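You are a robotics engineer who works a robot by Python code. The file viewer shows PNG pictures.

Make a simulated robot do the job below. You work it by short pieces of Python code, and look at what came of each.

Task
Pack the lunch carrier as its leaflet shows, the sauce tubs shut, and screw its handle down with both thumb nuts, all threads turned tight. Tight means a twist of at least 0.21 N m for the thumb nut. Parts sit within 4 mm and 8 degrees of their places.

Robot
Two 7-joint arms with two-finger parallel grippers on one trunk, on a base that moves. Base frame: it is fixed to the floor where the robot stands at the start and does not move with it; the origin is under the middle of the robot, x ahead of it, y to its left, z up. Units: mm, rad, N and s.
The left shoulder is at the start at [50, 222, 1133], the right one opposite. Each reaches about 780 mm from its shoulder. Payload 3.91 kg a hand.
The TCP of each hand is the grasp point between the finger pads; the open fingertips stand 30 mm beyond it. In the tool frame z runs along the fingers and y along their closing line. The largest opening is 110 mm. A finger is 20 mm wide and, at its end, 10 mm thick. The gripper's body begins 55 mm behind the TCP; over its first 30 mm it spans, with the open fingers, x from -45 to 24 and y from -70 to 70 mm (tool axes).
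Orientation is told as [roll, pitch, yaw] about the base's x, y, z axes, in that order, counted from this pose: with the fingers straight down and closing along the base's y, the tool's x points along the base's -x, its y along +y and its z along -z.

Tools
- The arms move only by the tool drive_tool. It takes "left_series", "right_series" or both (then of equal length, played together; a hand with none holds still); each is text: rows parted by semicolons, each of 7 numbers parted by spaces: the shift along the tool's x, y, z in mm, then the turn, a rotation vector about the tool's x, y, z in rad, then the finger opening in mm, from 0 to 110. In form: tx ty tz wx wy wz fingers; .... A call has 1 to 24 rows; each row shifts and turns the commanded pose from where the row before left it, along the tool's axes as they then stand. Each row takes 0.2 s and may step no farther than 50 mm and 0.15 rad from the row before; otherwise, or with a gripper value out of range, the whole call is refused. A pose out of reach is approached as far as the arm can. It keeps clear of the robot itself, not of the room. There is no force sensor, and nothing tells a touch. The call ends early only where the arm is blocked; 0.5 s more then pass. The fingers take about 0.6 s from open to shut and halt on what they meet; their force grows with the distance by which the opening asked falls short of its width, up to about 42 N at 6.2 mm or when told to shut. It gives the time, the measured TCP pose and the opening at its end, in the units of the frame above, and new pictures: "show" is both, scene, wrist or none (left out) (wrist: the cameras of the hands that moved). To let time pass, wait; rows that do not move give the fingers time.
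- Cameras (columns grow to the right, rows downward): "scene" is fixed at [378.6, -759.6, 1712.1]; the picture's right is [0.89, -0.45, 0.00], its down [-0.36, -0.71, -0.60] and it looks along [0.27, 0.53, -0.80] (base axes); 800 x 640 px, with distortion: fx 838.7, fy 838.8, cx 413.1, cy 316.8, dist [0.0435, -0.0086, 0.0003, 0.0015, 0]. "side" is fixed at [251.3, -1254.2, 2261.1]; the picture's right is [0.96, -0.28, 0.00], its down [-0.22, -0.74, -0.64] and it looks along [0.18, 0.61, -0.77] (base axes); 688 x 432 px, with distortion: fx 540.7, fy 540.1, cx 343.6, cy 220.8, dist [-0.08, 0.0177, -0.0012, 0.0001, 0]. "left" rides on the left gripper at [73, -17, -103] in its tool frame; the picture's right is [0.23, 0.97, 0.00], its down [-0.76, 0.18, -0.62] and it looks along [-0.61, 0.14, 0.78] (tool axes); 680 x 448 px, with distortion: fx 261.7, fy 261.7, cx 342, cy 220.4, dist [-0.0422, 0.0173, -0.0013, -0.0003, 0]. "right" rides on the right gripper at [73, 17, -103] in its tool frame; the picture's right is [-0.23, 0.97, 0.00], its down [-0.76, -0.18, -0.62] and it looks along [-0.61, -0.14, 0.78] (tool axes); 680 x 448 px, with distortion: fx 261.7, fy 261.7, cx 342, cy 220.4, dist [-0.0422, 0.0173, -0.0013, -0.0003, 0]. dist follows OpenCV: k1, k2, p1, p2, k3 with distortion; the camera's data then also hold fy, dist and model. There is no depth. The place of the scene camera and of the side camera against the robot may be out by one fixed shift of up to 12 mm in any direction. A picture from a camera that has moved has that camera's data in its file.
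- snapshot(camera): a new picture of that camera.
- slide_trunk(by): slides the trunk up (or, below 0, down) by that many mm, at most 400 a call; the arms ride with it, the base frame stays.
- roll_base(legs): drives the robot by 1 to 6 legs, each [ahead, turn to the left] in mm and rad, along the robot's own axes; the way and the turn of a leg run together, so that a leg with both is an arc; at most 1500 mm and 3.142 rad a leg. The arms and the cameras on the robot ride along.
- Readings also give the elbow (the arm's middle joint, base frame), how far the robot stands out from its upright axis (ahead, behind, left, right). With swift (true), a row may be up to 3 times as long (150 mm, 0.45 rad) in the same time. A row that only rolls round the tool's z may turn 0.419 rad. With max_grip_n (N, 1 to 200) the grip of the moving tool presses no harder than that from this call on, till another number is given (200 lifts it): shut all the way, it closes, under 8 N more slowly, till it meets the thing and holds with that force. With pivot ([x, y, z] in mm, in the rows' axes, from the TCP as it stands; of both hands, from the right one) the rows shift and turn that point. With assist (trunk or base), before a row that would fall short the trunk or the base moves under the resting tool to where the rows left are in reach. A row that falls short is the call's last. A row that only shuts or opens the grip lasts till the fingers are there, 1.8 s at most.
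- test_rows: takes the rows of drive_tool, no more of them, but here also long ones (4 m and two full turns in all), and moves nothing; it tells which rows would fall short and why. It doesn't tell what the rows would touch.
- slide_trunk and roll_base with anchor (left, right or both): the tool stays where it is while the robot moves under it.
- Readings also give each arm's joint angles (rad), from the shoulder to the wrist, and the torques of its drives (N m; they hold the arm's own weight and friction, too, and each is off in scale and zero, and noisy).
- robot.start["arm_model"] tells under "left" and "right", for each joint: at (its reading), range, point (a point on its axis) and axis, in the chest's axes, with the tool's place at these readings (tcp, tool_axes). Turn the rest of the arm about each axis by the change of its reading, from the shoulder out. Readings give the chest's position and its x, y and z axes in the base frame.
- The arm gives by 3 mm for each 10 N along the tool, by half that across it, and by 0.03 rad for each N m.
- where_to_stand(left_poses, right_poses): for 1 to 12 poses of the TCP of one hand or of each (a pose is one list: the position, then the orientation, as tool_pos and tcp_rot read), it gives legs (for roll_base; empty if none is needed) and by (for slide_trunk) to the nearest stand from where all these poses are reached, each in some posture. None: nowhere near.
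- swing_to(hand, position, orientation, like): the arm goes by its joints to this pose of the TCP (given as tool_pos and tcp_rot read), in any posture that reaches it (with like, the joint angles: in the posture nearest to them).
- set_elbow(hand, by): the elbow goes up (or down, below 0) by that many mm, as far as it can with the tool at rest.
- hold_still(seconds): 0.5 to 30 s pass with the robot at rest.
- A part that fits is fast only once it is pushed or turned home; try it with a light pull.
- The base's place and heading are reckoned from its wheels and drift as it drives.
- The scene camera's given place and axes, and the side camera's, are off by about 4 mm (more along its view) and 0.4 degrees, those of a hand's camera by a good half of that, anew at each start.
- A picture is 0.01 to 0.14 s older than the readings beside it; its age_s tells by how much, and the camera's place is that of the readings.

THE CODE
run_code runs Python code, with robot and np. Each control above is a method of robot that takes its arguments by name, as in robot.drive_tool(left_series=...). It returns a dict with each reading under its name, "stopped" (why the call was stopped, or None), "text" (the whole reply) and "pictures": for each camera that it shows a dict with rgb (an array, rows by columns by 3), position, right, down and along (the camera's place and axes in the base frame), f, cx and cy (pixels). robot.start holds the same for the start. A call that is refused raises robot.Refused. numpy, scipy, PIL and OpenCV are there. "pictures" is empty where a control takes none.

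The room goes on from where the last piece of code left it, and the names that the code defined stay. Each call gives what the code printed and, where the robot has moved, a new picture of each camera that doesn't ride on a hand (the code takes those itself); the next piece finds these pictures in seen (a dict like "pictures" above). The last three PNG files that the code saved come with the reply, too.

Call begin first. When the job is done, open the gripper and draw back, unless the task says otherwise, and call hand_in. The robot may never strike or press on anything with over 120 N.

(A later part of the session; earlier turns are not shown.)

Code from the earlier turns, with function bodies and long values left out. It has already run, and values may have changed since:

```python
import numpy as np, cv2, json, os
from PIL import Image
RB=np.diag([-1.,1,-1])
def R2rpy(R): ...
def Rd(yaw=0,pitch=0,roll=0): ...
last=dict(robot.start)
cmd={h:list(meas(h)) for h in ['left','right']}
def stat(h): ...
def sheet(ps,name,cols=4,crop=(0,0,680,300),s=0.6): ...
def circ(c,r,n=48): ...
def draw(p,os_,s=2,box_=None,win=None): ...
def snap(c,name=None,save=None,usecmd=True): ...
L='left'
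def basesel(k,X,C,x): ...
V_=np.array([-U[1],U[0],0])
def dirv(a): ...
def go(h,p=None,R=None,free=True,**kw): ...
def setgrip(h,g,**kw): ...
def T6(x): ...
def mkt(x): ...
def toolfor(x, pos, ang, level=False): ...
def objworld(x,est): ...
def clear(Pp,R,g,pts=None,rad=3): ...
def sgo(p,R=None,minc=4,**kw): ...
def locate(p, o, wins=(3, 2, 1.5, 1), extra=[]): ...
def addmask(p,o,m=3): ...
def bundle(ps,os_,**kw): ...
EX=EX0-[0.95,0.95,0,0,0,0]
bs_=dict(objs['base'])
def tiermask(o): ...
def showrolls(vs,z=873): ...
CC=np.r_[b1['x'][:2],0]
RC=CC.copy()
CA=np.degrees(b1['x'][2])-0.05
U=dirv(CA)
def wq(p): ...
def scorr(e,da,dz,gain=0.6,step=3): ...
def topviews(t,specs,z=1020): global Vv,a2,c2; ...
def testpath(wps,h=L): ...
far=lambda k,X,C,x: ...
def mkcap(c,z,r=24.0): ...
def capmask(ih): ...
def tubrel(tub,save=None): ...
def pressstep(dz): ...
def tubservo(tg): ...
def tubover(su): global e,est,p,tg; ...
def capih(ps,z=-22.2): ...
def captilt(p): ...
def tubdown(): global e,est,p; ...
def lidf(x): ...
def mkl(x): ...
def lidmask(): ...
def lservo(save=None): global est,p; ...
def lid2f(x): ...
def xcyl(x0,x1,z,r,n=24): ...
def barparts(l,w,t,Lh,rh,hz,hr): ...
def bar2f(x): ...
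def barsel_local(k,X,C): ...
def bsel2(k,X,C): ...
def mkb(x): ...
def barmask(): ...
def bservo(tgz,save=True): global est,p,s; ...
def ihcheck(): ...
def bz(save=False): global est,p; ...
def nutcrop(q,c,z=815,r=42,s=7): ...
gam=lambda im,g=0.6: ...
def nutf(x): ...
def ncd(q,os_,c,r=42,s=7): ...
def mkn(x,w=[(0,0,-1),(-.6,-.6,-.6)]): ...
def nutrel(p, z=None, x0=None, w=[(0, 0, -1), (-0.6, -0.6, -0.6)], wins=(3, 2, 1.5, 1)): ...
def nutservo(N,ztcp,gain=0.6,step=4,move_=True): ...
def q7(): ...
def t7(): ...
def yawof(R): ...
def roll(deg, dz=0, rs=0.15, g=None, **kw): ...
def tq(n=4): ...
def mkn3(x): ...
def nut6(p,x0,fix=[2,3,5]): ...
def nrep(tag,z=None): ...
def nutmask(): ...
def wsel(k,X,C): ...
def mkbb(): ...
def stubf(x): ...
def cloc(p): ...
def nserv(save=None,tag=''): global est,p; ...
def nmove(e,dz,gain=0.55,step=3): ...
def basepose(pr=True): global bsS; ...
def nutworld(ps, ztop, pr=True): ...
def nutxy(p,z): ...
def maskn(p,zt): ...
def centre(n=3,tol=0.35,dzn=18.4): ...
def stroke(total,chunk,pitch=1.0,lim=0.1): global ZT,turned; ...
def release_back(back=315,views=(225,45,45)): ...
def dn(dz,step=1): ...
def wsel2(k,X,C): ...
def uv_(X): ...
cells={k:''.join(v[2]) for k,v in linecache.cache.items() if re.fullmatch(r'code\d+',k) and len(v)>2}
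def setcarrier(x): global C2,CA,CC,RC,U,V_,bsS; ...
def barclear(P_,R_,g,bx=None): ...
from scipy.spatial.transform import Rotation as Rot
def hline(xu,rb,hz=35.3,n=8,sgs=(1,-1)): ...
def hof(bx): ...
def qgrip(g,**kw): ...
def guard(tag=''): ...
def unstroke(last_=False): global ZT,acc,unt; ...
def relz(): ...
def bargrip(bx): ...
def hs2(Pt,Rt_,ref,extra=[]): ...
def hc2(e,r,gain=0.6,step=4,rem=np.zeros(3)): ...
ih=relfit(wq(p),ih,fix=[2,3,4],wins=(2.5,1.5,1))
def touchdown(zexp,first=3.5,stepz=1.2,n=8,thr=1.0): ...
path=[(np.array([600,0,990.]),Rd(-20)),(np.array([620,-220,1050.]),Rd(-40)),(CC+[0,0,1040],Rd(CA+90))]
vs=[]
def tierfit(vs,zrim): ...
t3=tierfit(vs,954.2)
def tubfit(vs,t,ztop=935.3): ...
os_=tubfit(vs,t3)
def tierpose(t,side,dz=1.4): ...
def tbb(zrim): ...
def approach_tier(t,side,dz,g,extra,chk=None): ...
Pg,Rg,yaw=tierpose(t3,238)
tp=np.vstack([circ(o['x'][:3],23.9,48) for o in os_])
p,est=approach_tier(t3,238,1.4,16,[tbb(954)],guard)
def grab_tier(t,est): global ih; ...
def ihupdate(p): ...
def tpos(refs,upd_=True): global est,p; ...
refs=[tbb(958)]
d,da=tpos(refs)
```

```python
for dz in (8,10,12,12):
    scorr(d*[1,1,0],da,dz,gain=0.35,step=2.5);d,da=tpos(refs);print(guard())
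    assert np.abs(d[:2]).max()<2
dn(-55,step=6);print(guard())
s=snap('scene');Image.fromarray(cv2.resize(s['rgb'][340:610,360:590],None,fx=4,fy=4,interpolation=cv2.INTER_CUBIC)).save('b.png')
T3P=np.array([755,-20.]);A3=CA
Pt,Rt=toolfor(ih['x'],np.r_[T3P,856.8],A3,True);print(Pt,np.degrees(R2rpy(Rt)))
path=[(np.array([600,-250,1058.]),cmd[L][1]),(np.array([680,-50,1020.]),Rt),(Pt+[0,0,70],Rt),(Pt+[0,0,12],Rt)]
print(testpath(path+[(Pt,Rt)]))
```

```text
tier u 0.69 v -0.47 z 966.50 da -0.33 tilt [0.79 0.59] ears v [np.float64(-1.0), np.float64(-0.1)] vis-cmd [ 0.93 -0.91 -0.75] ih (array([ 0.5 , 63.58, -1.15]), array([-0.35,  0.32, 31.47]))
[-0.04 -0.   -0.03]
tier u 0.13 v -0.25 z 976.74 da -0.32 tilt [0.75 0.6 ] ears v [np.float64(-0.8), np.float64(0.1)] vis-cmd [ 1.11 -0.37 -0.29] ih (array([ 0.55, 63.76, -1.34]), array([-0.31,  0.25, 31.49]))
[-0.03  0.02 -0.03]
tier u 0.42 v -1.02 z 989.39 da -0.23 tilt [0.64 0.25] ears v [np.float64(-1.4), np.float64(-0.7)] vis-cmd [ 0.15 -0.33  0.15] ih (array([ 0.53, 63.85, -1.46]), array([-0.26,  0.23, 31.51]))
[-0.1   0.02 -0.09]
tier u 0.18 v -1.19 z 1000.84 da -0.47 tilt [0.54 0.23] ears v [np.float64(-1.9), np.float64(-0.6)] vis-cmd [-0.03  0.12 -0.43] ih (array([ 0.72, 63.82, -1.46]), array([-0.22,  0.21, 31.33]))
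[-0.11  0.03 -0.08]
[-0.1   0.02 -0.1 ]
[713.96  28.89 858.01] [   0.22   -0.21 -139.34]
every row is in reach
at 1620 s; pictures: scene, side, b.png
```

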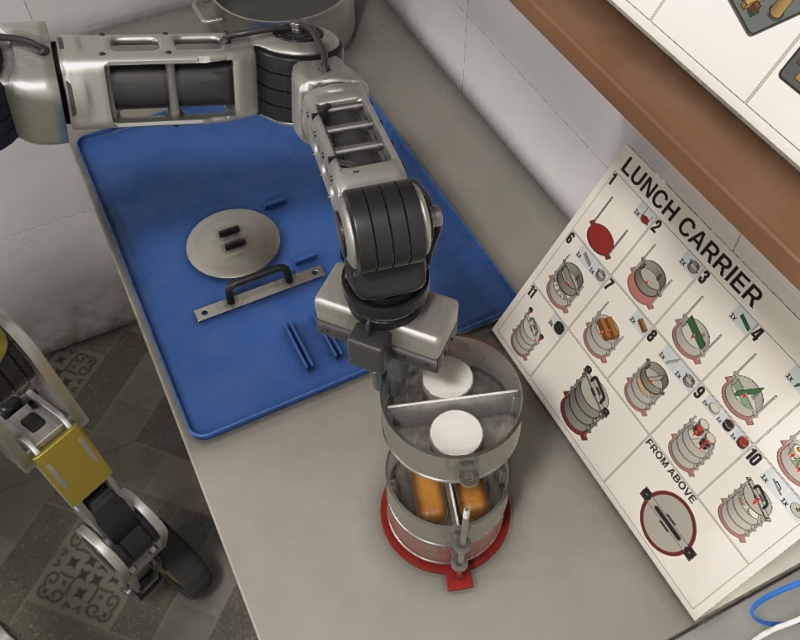

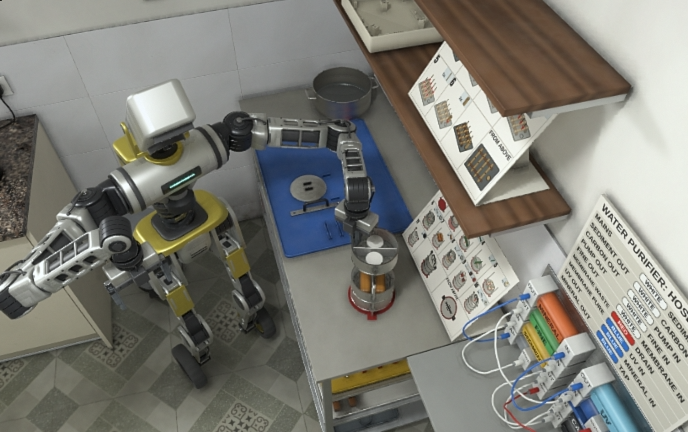

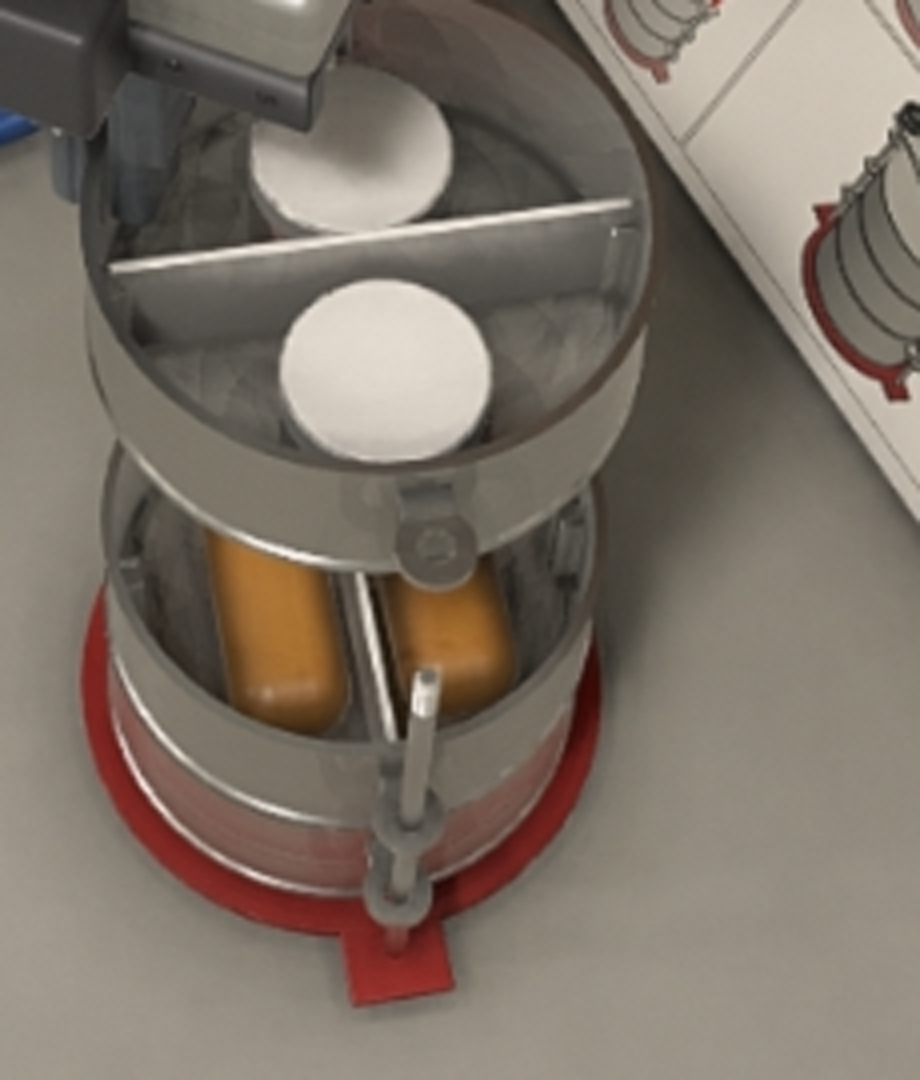

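```python
T3P=np.array([752,-16.]);Pt,Rt=toolfor(ih['x'],np.r_[T3P,856.8],A3,True)
path=[(np.array([600,-250,1058.]),cmd[L][1]),(np.array([680,-50,1020.]),Rt),(Pt+[0,0,70],Rt),(Pt+[0,0,14],Rt)]
for P_,R_ in path: go(L,P_,R_,quiet=True,step=10 if P_[2]>900 else 6,free=False)
stat(L);p=snap(L);print(ihupdate(p))
q=touchdown(Pt[2],first=4.5,thr=1.1)
setgrip(L,7);setgrip(L,16);p=snap(L)
dn(-15,step=3);dn(-30,step=8);p=snap(L)
c,R_=objworld(ih['x'],q['est']);t3t=mkt(np.r_[c[:2],856.8,0,0,np.radians(A3)]);t3t['fix']=[3,4]
bundle([p],[t3t],wins=(4,3,2,1.5,1),poses=False);print(t3t['x'][:3],np.degrees(t3t['x'][5]),p['est'][0]-cmd[L][0])
Image.fromarray(draw(p,[t3t],s=3,box_=(220,0,660,320))).save('a.png')
```

```text
left t=1634 pos [713.3  33.1 873.8] rpy [   0.06   -0.17 -139.4 ] gap 3.7 err [2.34 0.21 1.79] rerr [ 0.15  0.08 -0.06] q [ 1.08  1.91 -1.9   1.53  1.83 -0.8  -1.8 ] 
(array([ 0.77, 63.61, -1.13]), array([-0.34,  0.05, 31.13]))
[[3.44, -0.25], [1.74, -0.75], [0.99, -0.3], [-1.04, -1.14], [-1.71, -0.61], [-1.71, 0.6], [-2.12, 1.38]]
gap 7.5 
gap 15.8 
n 365 median |r| 0.185 inl 0.92
[753.07 -17.36 855.43] -108.19526292245885 [ 0.91 -0.55  0.59]
at 1643 s; pictures: scene, side, a.png
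```

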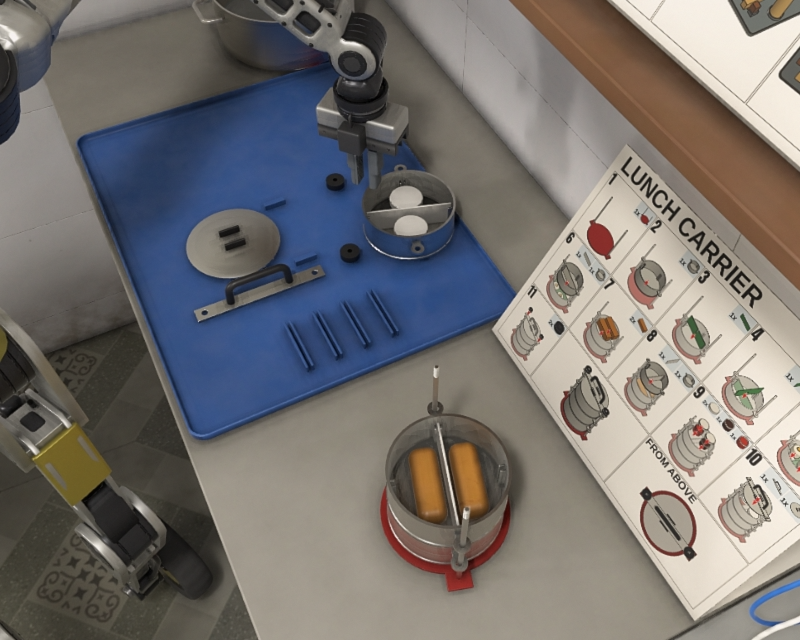

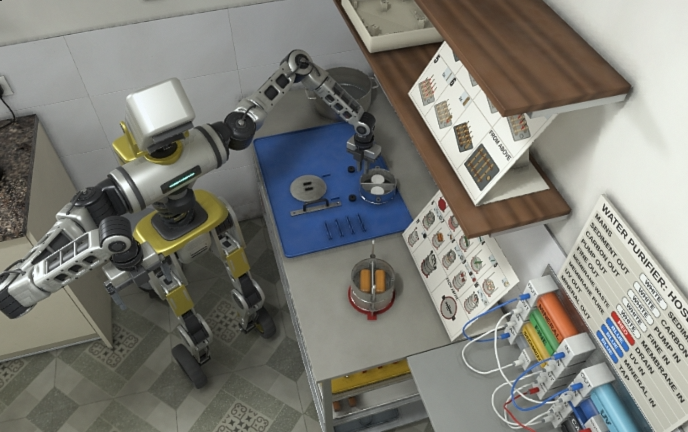

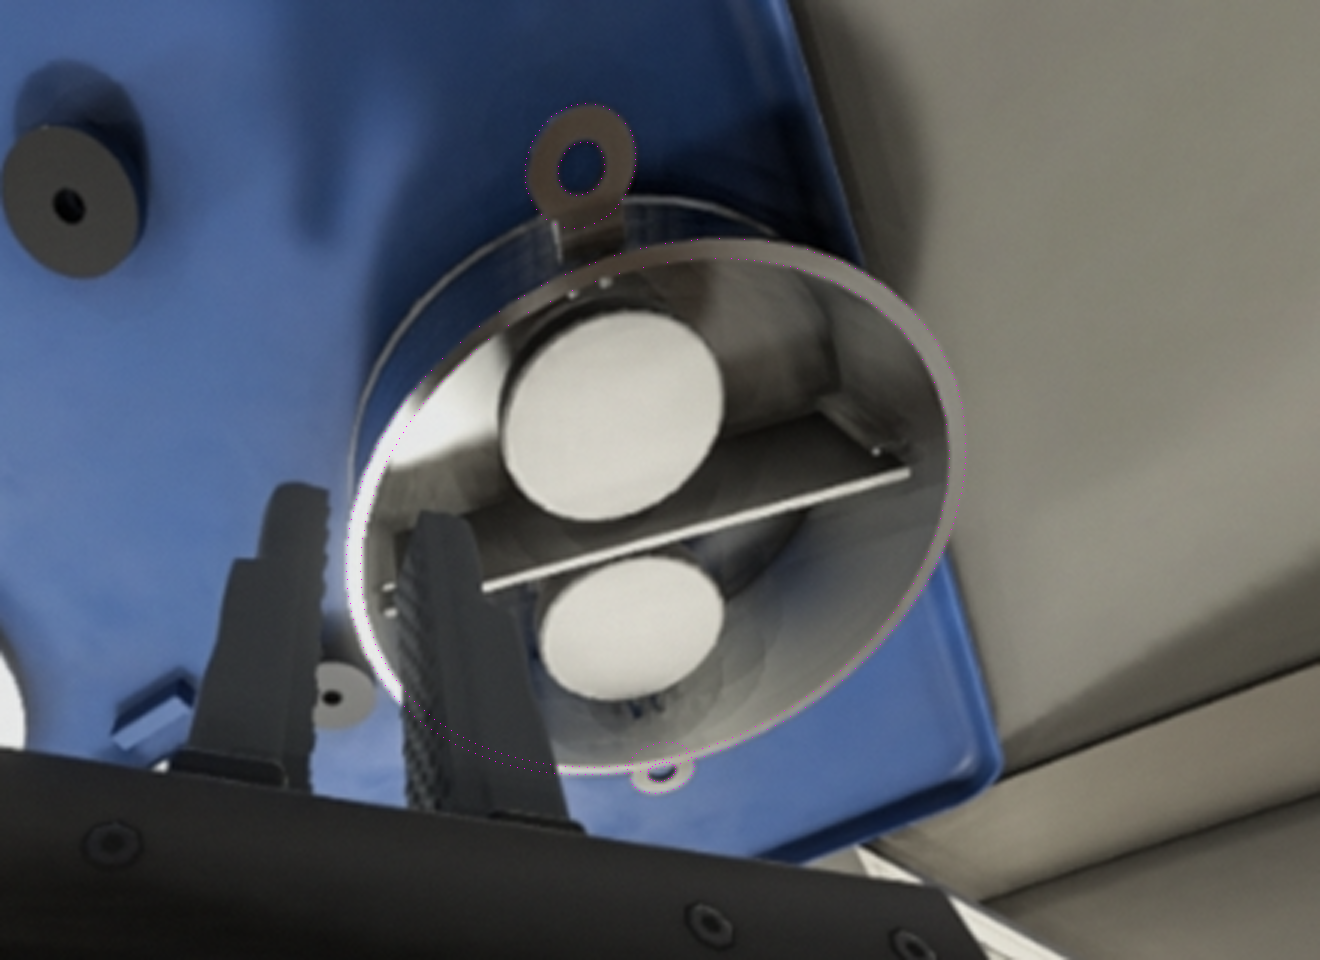

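```python
path=[(np.array([690,0,990.]),Rd(-130)),(np.array([630,-220,1045.]),Rd(-120)),(CC+[0,0,1025],Rd(CA-45))]
print(testpath(path))
for P_,R_ in path: sgo(P_,R_,quiet=True,g=60)
vs=[]
for yaw in (CA+45,CA-45,CA-135):
    sgo(CC+[0,0,1022],Rd(yaw),quiet=True) if not vs else None
    sgo(CC+[0,0,985],Rd(yaw),quiet=True);vs.append(snap(L))
t2=tierfit(vs,906.0);print(last['left_joint angles'])
vr=topviews(t2,[(CA-90,0,15),(CA,-30,-10),(CA+90,0,-15)])
Image.fromarray(np.hstack(showrolls(vr[:2]))).save('a.png');Image.fromarray(np.hstack(showrolls(vr[2:]))).save('b.png')
```

```text
every row is in reach
n 1369 median |r| 0.198 inl 0.89
tier u,v,z [ -0.18   0.16 905.5 ] [-0.01  0.02 -0.71] [array([-0.7,  0.2,  0.3]), array([ 0.3, -0.5, -0.1]), array([ 0.5, -0.5, -0. ])]
[1.239, 0.855, -1.215, 1.333, 1.342, -1.621, -2.662]
at 1667 s; pictures: scene, side, a.png, b.png
```

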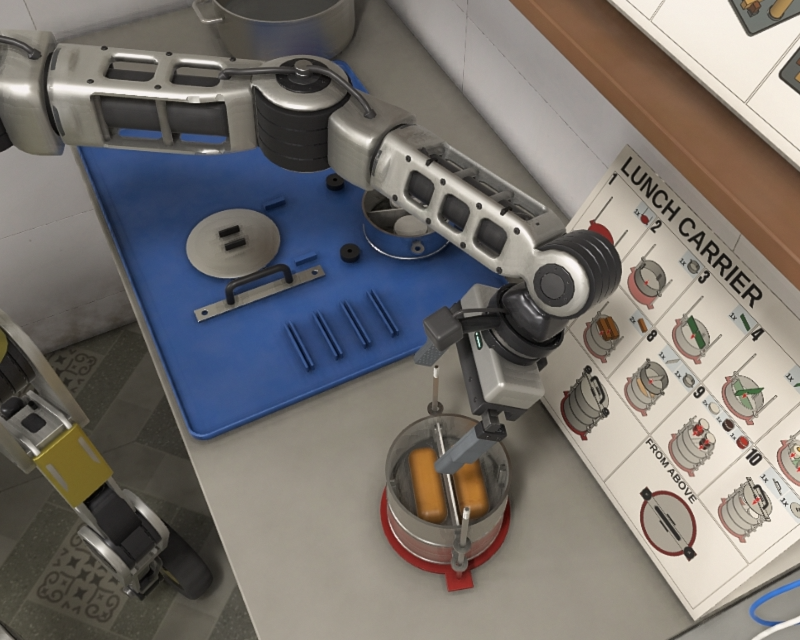

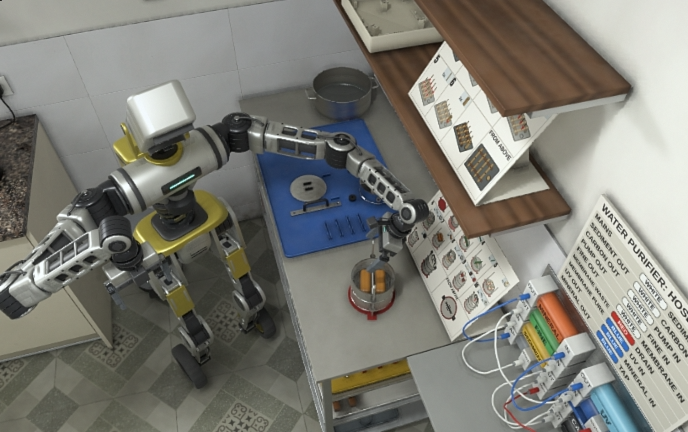

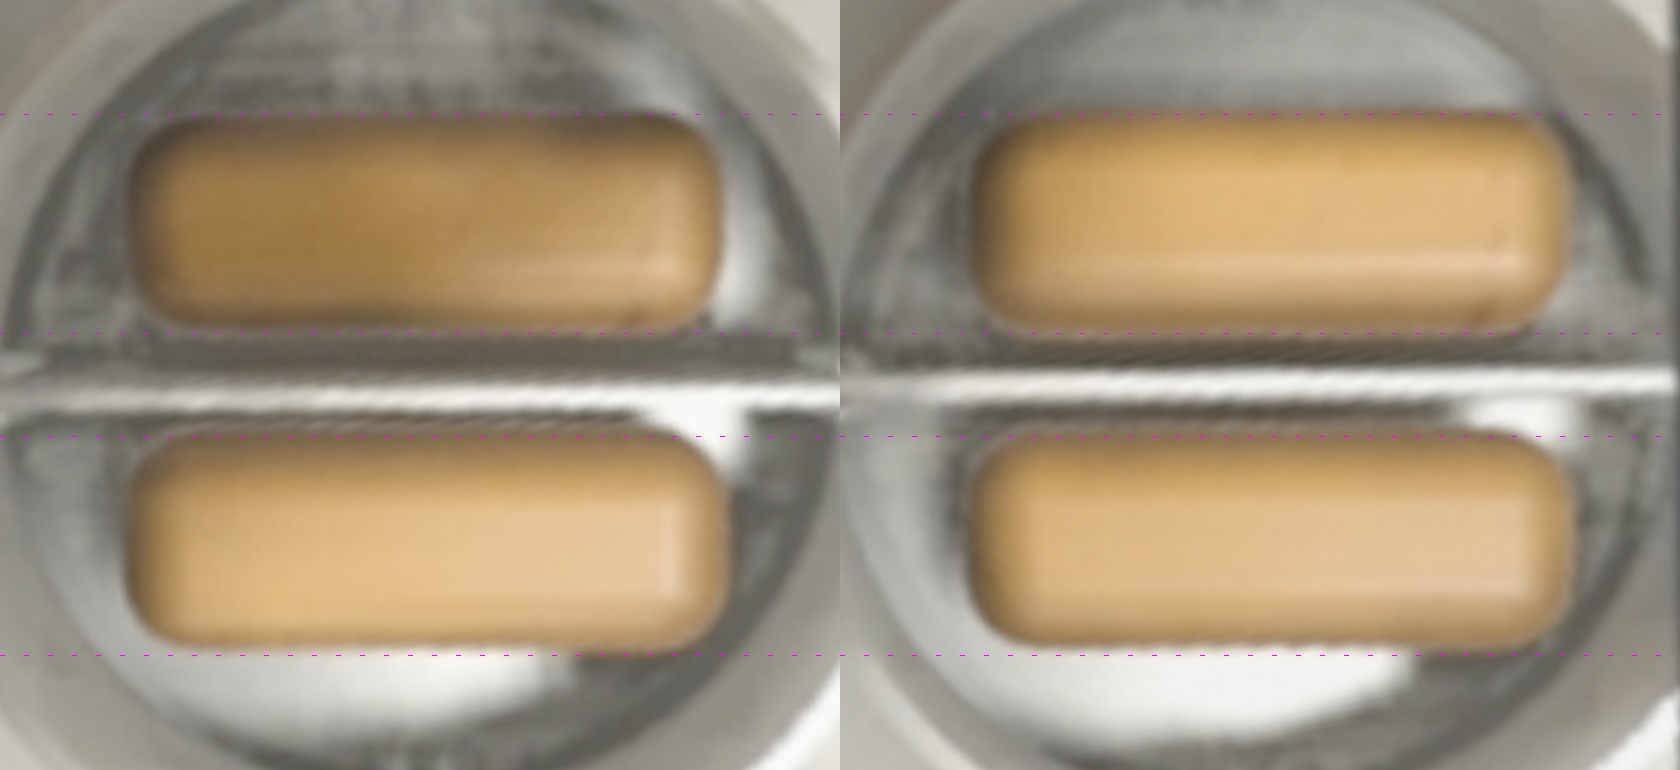

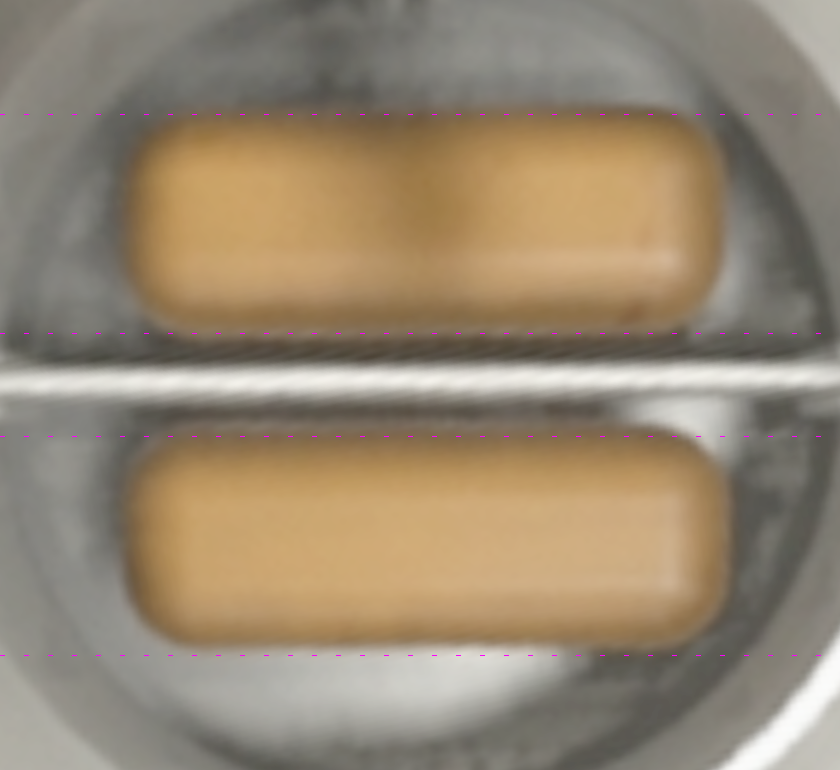

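```python
Pg,Rg,yaw=tierpose(t2,250,5);print(Pg,yaw)
def rollpts(t):
    a=np.degrees(t['x'][5]);c=np.r_[t['x'][:2],t['x'][2]-46.5];out=[]
    for v0 in (23.4,-22):
        for u in np.arange(-32,33,2.):
            for dv in (-5.5,5.5): out.append(c+(u+1)*dirv(a)+(v0+dv)*dirv(a+90)+[0,0,15.7])
    return np.array(out)
print(clear(Pg,Rg,14,rollpts(t2),10.3),clear(Pg,Rg,14))
Cg=np.array([565.2,-392.0,0]);Ag=-50.0
def moved(P_,R_,f):
    Rz=Rot.from_euler('z',(Ag-CA)*f,degrees=True).as_matrix();return CC+(Cg-CC)*f+Rz@(P_-CC),Rz@R_
path=[(CC+[0,0,1035],Rd(CA+45)),(np.r_[Pg[:2],1030],Rg)]
print(testpath(path+[(Pg,Rg),moved(Pg,Rg,.5),moved(Pg,Rg,1),(moved(Pg,Rg,1)[0]+[0,0,150],moved(Pg,Rg,1)[1])]))
for P_,R_ in path: sgo(P_,R_,quiet=True,g=14)
sgo(Pg+[0,0,75],Rg,quiet=True,step=15)
p,est=approach_tier(t2,250,5,14,[tbb(906)],guard)
Image.fromarray(draw(p,[t2],s=3,box_=(220,0,660,320))).save('a.png')
```

```text
[ 542.71 -384.57  910.5 ] -128.7287205081676
('f1', np.float64(0.3)) ('cam', np.float64(37.0))
every row is in reach
  hand err [ 1.02 -0.72 44.96] [-0.04 -0.   -0.13] vis-cmd [ 1.02 -0.72 -0.04]
  hand err [ 0.68  0.57 34.47] [-0.02  0.03 -0.12] vis-cmd [1.3  0.14 0.43]
  hand err [ 0.38  0.33 19.74] [-0.03  0.03 -0.07] vis-cmd [1.41 0.24 0.17]
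  hand err [-0.03 -0.81  7.45] [ 0.   -0.05 -0.15] vis-cmd [ 1.15 -0.77 -0.38]
  hand err [-0.19 -0.73  0.11] [-0.03  0.01 -0.1 ] vis-cmd [ 0.97 -1.01 -0.27]
at 1677 s; pictures: scene, side, a.png
```

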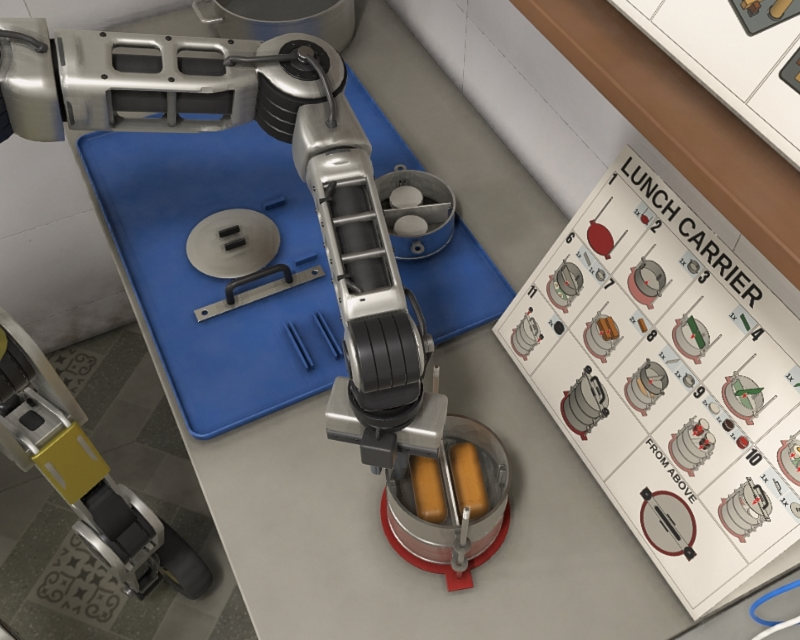

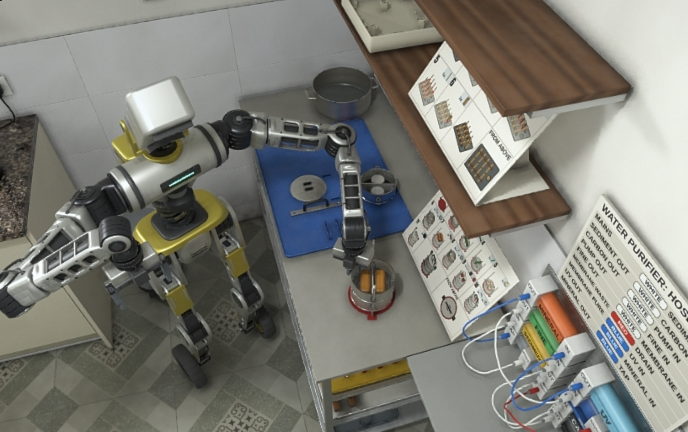

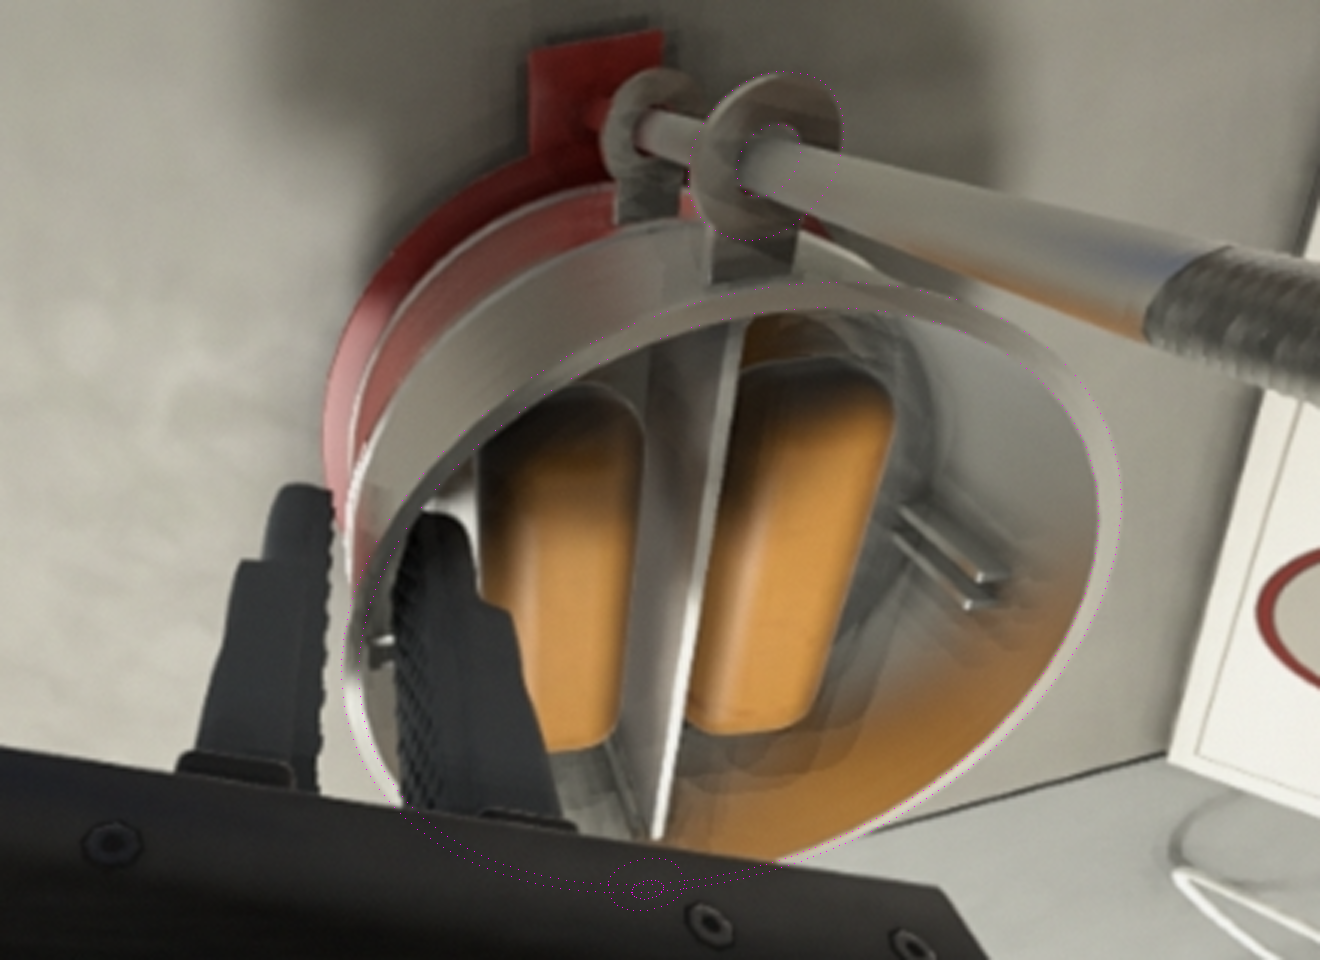

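```python
grab_tier(t2,est);print(guard());refs=[tbb(912)]
dn(-3,step=1);d,da=tpos(refs);print(guard(),tq(2))
P0,R0=cmd[L][0].copy(),cmd[L][1].copy()
def basetrack(xg):
    s=snap('scene');o=dict(bs_);o['x']=bs_['x'].copy();o['x'][:3]=xg;o['fix']=list(range(3,10))
    o['sel']=lambda k,X,C,x:(k<2)&basesel(k,X,C,x)&((k==1)|((X[:,:2]-x[:2])@(C[:2]-x[:2])>0))
    bundle([s],[o],wins=(5,3,2,1.5,1),poses=False,verbose=False);return o['x'][:3].copy()
lagb=np.zeros(3)
for f in (0.03,0.06,0.1,0.16):
    P_,R_=moved(P0,R0,f);go(L,P_,R_,free=False,quiet=True,step=1.0,rstep=0.012)
    xe=np.r_[(CC+(Cg-CC)*f)[:2],np.radians(CA+(Ag-CA)*f)];xb=basetrack(xe+lagb);lagb=xb-xe
    p=snap(L);print(f,'base lag',lagb[:2],np.degrees(lagb[2]).round(2),np.array(last['left_joint torques']),ihupdate(p))
s=snap('scene');Image.fromarray(cv2.resize(s['rgb'][340:610,340:570],None,fx=4,fy=4,interpolation=cv2.INTER_CUBIC)).save('b.png')
```

```text
gap 10.0 
gap 5.9 
gap 3.8 
pre [-0.8  63.69 -5.12] 20.099008424262745 now [-0.13 63.77 -4.81] [-0.2   0.17 20.5 ]
[-0.1   0.01 -0.12]
tier u -0.54 v 0.08 z 908.52 da -0.46 tilt [0.48 0.64] ears v [np.float64(-0.7), np.float64(0.6)] vis-cmd [ 1.54 -0.06 -0.17] ih (array([-0.04, 63.67, -4.76]), array([-0.38,  0.19, 20.38]))
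[-0.1   0.01 -0.11] [12.01  2.21  7.61 -0.01 -0.32  0.01 -0.14]
0.03 base lag [ 0.34 -0.77] -1.46 [11.71  1.46  7.6   0.58 -0.01 -0.16 -0.04] (array([ 0.31, 63.84, -4.96]), array([-0.43,  0.12, 20.1 ]))
0.06 base lag [ 0.07 -0.86] -1.9 [11.68  0.93  7.73  0.39  0.11  0.02  0.02] (array([ 0.36, 63.93, -5.04]), array([-0.4 ,  0.07, 20.06]))
0.1 base lag [-0.55 -0.5 ] -1.86 [12.11  1.74  8.01  0.09  0.02  0.15 -0.11] (array([ 0.42, 63.95, -5.08]), array([-0.37,  0.07, 19.99]))
0.16 base lag [-0.49 -1.32] -2.73 [11.13  1.84  7.27 -0.75 -0.04  0.05  0.21] (array([ 0.7 , 63.96, -5.08]), array([-0.37,  0.11, 19.77]))
at 1686 s; pictures: scene, side, b.png
```

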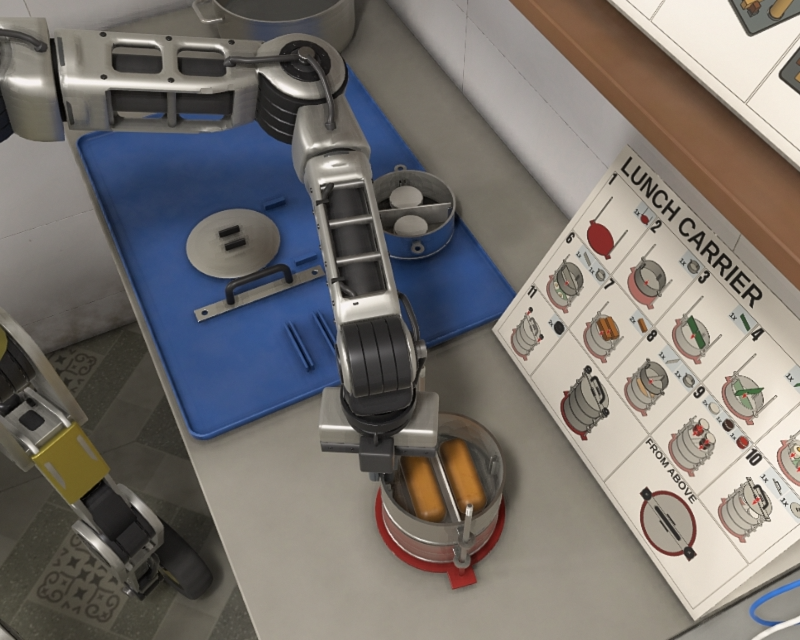

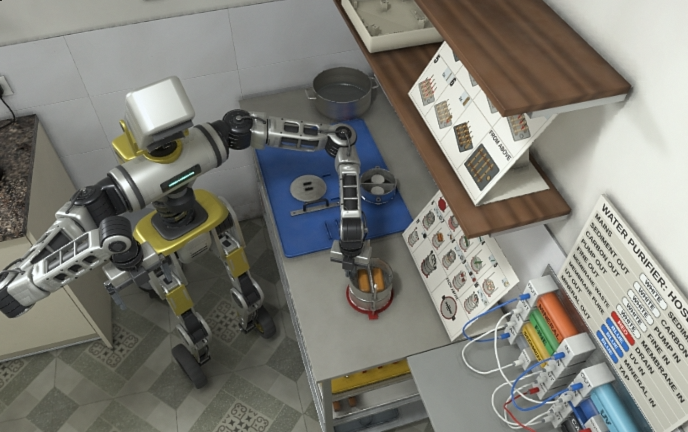

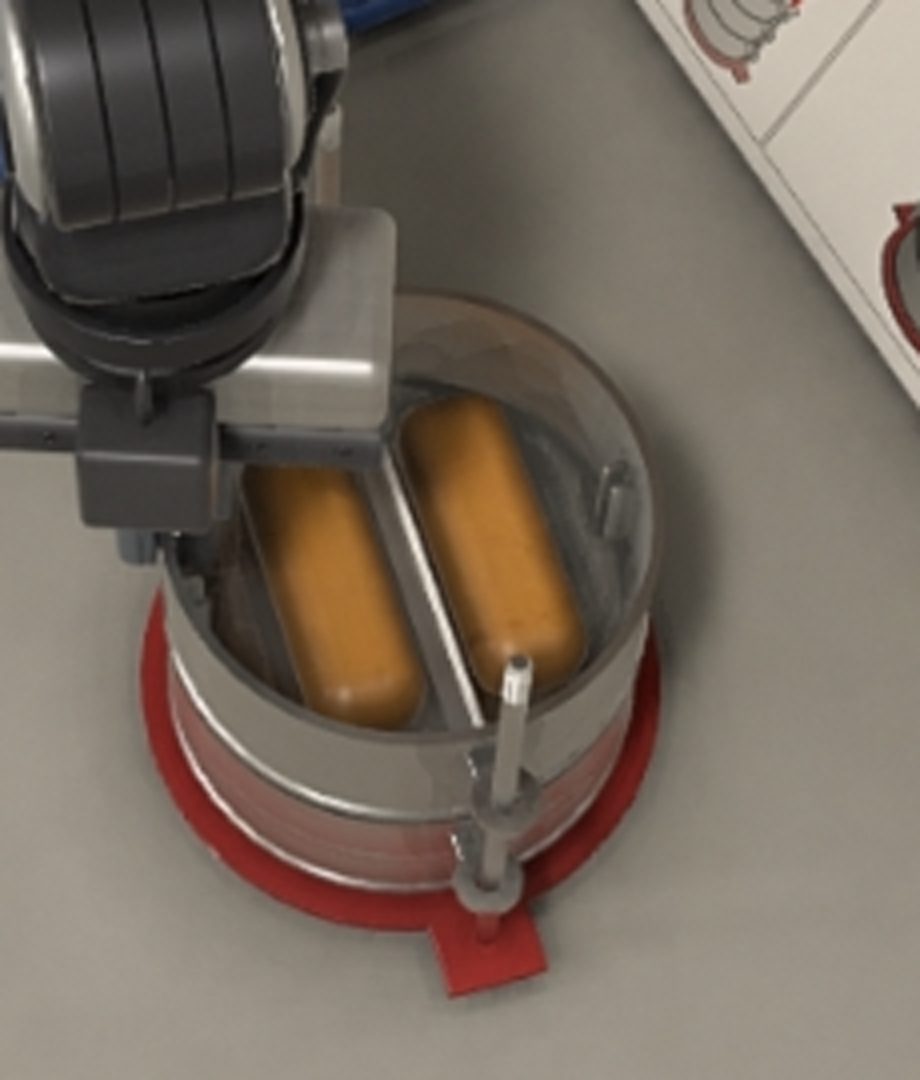

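```python
for f in np.arange(0.24,1.05,0.08):
    P_,R_=moved(P0,R0,f);go(L,P_,R_,free=False,quiet=True,step=1.2,rstep=0.014)
    xe=np.r_[(CC+(Cg-CC)*f)[:2],np.radians(CA+(Ag-CA)*f)];xb=basetrack(xe+lagb);lagb=xb-xe
    p=snap(L);a=ihupdate(p);print('%.2f'%f,'base lag',lagb[:2],np.degrees(lagb[2]).round(2),'t7',t7(),a)
    assert abs(np.degrees(lagb[2]))<7 and np.abs(lagb[:2]).max()<5 and np.abs(a[1][:2]).max()<2.5
print(xb[:2],np.degrees(xb[2]))
s=snap('scene');Image.fromarray(cv2.resize(s['rgb'][340:590,310:540],None,fx=4,fy=4,interpolation=cv2.INTER_CUBIC)).save('b.png')
```

```text
0.24 base lag [-0.62 -1.07] -2.51 t7 0.17 (array([ 0.74, 63.92, -5.03]), array([-0.36,  0.15, 19.75]))
0.32 base lag [-0.9  -1.28] -2.38 t7 0.05 (array([ 0.78, 63.94, -5.11]), array([-0.32,  0.15, 19.72]))
0.40 base lag [-0.19 -2.08] -3.27 t7 0.13 (array([ 0.79, 63.94, -5.11]), array([-0.32,  0.13, 19.71]))
0.48 base lag [-0.26 -2.37] -3.07 t7 0.23 (array([ 0.94, 64.  , -5.11]), array([-0.33,  0.06, 19.52]))
0.56 base lag [ 0.02 -2.06] -2.84 t7 0.14 (array([ 0.73, 63.89, -4.97]), array([-0.42,  0.06, 19.71]))
0.64 base lag [-0.34 -2.49] -2.7 t7 0.09 (array([ 0.74, 63.91, -5.04]), array([-0.39,  0.11, 19.71]))
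0.72 base lag [ 0.23 -2.61] -2.76 t7 0.05 (array([ 0.88, 63.96, -5.13]), array([-0.34,  0.11, 19.63]))
0.80 base lag [ 0.36 -2.89] -3.19 t7 0.14 (array([ 1.01, 63.96, -5.09]), array([-0.36,  0.06, 19.47]))
0.88 base lag [ 0.78 -2.83] -2.92 t7 0.12 (array([ 0.95, 63.98, -5.09]), array([-0.37,  0.  , 19.51]))
0.96 base lag [ 0.69 -3.04] -3.11 t7 0.12 (array([ 0.85, 63.88, -4.98]), array([-0.43,  0.01, 19.57]))
1.04 base lag [ 1.26 -3.55] -3.49 t7 0.11 (array([ 1.  , 63.93, -4.99]), array([-0.41, -0.05, 19.43]))
[ 565.37 -394.25] -51.16662408614274
at 1702 s; pictures: scene, side, b.png
```

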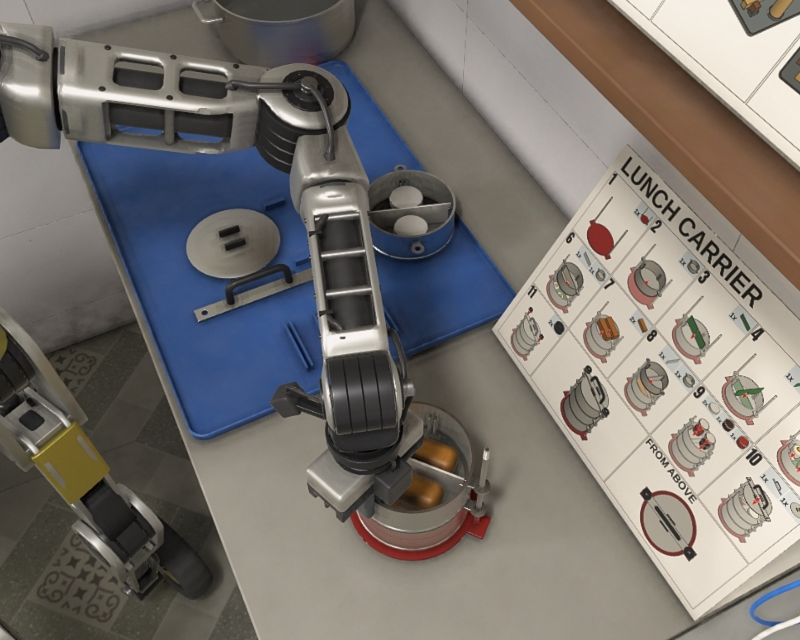

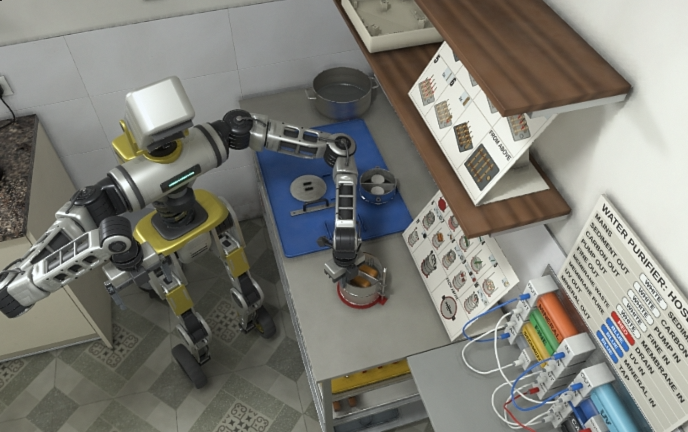

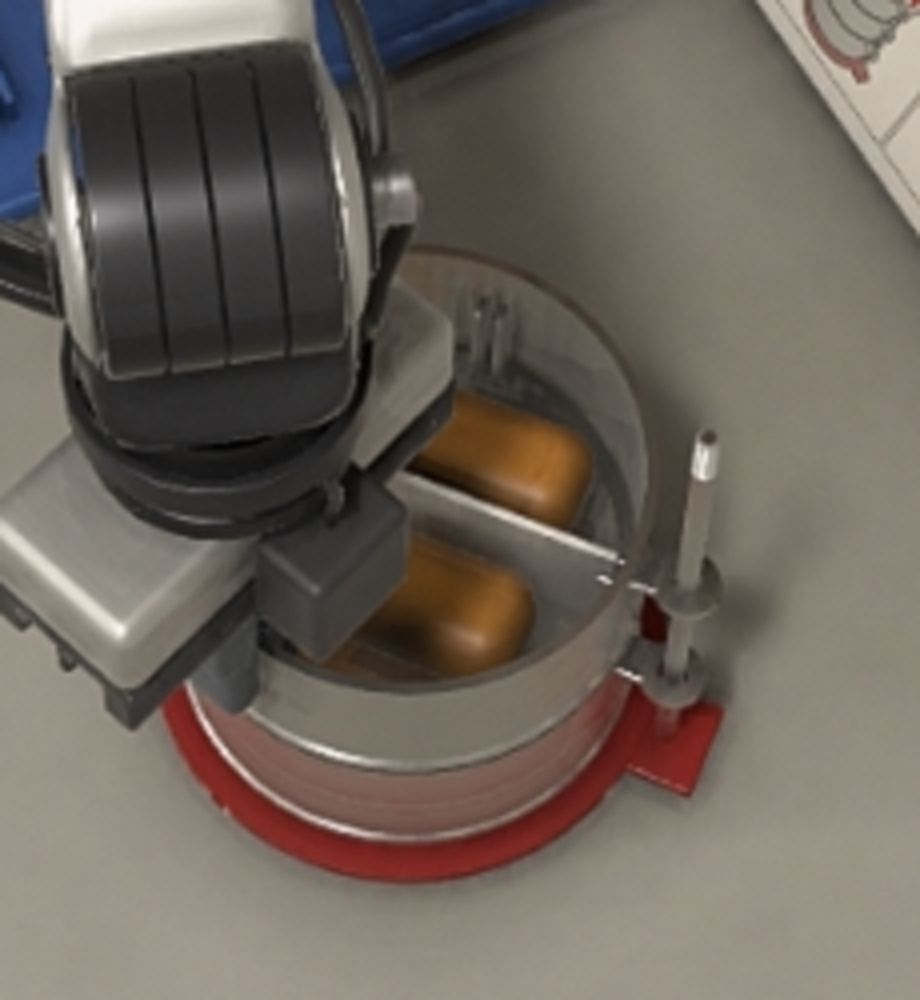

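```python
x=bs_['x'].copy();x[:3]=xb;setcarrier(x);b_ref=basepose();refs=[tbb(915)]
d,da=tpos(refs)
for i in range(3):
    scorr(d*[1,1,0],da,0,gain=0.6,step=1);d,da=tpos(refs);print(guard(),t7())
    if abs(da)<0.3 and np.abs(d[:2]).max()<0.5: break
print(clear(cmd[L][0],cmd[L][1],14))
for dz in (5,10):
    scorr(d*[1,1,0],da,dz,gain=0.35,step=2.5);d,da=tpos(refs);print(guard())
```

```text
base shift [-0.01  0.02  0.02]
tier u 0.12 v 0.63 z 909.10 da 1.20 tilt [0.45 0.77] ears v [np.float64(2.2), np.float64(-1.1)] vis-cmd [ 2.   -0.62  0.75] ih (array([ 1.  , 63.94, -5.01]), array([-0.4 , -0.05, 19.43]))
tier u -0.21 v -0.02 z 908.31 da 0.90 tilt [0.38 0.25] ears v [np.float64(1.2), np.float64(-1.3)] vis-cmd [ 1.73 -1.03 -0.56] ih (array([ 0.97, 63.95, -5.03]), array([-0.39, -0.03, 19.49]))
[-0.08  0.1   0.14] 0.14
tier u -0.54 v 0.10 z 908.99 da 0.59 tilt [0.35 0.61] ears v [np.float64(0.8), np.float64(-0.8)] vis-cmd [ 1.68 -0.85  0.47] ih (array([ 0.71, 63.93, -5.06]), array([-0.43, -0.02, 19.68]))
[-0.06  0.11  0.11] 0.0
tier u -0.61 v -0.12 z 908.90 da 0.60 tilt [0.44 0.55] ears v [np.float64(0.6), np.float64(-1.0)] vis-cmd [ 1.45 -1.04  0.37] ih (array([ 0.69, 63.93, -5.08]), array([-0.41, -0.01, 19.7 ]))
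[-0.07  0.13  0.09] -0.02
('cam', np.float64(40.2))
tier u -0.65 v -0.69 z 913.68 da 0.33 tilt [0.19 0.43] ears v [np.float64(-0.3), np.float64(-1.2)] vis-cmd [ 0.78 -1.14 -0.09] ih (array([ 0.49, 63.92, -5.05]), array([-0.42, -0.01, 19.88]))
[-0.08  0.12  0.13]
tier u -0.80 v 0.31 z 923.93 da 0.65 tilt [0.44 0.7 ] ears v [np.float64(1.1), np.float64(-0.7)] vis-cmd [ 1.34 -0.82  0.54] ih (array([ 0.24, 63.9 , -5.06]), array([-0.43,  0.02, 20.11]))
[-0.08  0.13  0.15]
at 1706 s; pictures: scene, side
```

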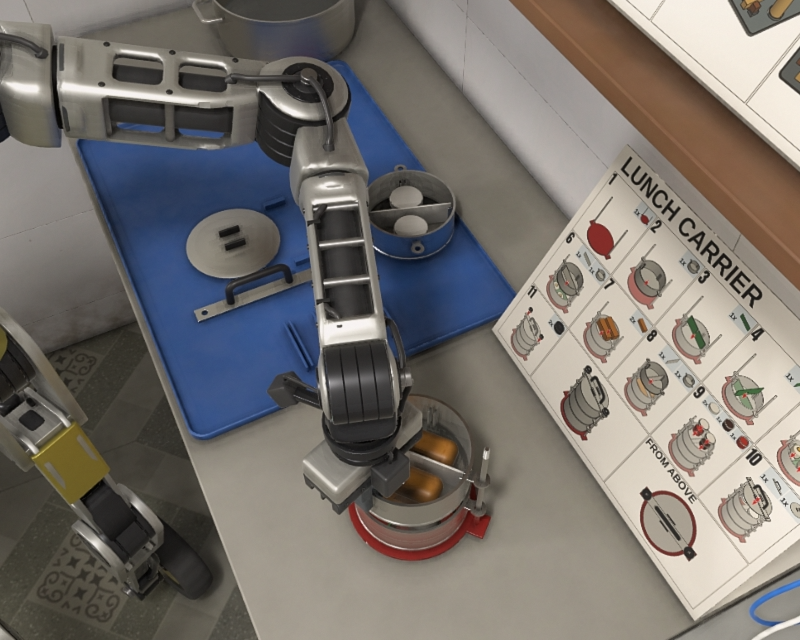

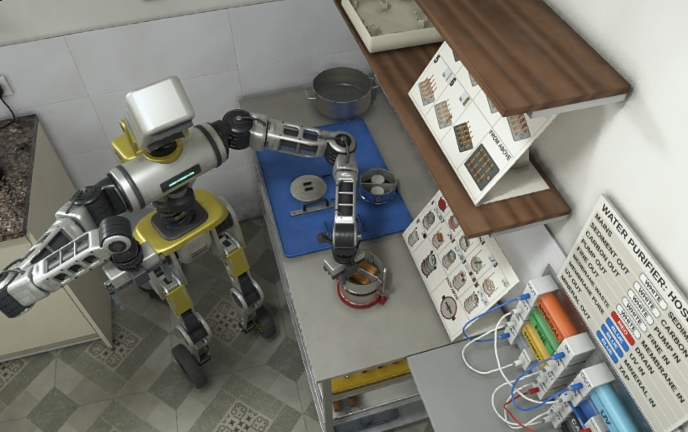

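```python
for dz in (15,15,15,15,15):
    scorr(d*[1,1,0],da,dz,gain=0.35,step=3);refs=[tbb(min(d[2]+dz+8,965))];d,da=tpos(refs);print(guard())
    assert np.abs(d[:2]).max()<2.2
keep=(cmd[L][0].copy(),cmd[L][1].copy(),d.copy(),da)
dn(-55,step=6);print(guard())
print(EX)
print(cells['code100'][:900]);print(cells['code101'][:700])
```

```text
tier u -0.61 v 0.15 z 938.66 da 0.76 tilt [0.51 0.64] ears v [np.float64(1.1), np.float64(-1.0)] vis-cmd [ 1.36 -1.13  0.25] ih (array([ 0.14, 63.91, -5.07]), array([-0.42,  0.04, 20.22]))
[-0.05  0.11  0.15]
tier u -0.13 v 0.38 z 954.65 da 0.32 tilt [0.43 0.55] ears v [np.float64(0.7), np.float64(-0.2)] vis-cmd [ 1.67 -0.98  1.09] ih (array([ 0.1 , 63.91, -5.07]), array([-0.43,  0.03, 20.25]))
[-0.02  0.14  0.18]
tier u -0.56 v 0.58 z 969.09 da 0.31 tilt [0.33 0.49] ears v [np.float64(0.9), np.float64(0.1)] vis-cmd [ 1.7  -0.51  0.36] ih (array([ 0.03, 63.87, -5.  ]), array([-0.44,  0.  , 20.3 ]))
[-0.04  0.14  0.19]
tier u 0.01 v 0.31 z 984.20 da 0.34 tilt [0.38 0.41] ears v [np.float64(0.7), np.float64(-0.2)] vis-cmd [ 1.78 -1.06  0.75] ih (array([ 0.04, 64.04, -5.23]), array([-0.34, -0.02, 20.28]))
[-0.05  0.13  0.25]
tier u -0.18 v 0.64 z 1000.04 da 0.35 tilt [0.41 0.43] ears v [np.float64(1.1), np.float64(0.1)] vis-cmd [ 2.13 -0.73  1.46] ih (array([ 0.02, 63.95, -5.12]), array([-0.39, -0.  , 20.31]))
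[-0.03  0.1   0.25]
[-0.04  0.1   0.32]
[26.05 25.83 43.23  5.9  -2.09 -3.58]
    for i in range(1,n+1
at 1716 s; pictures: scene, side
```

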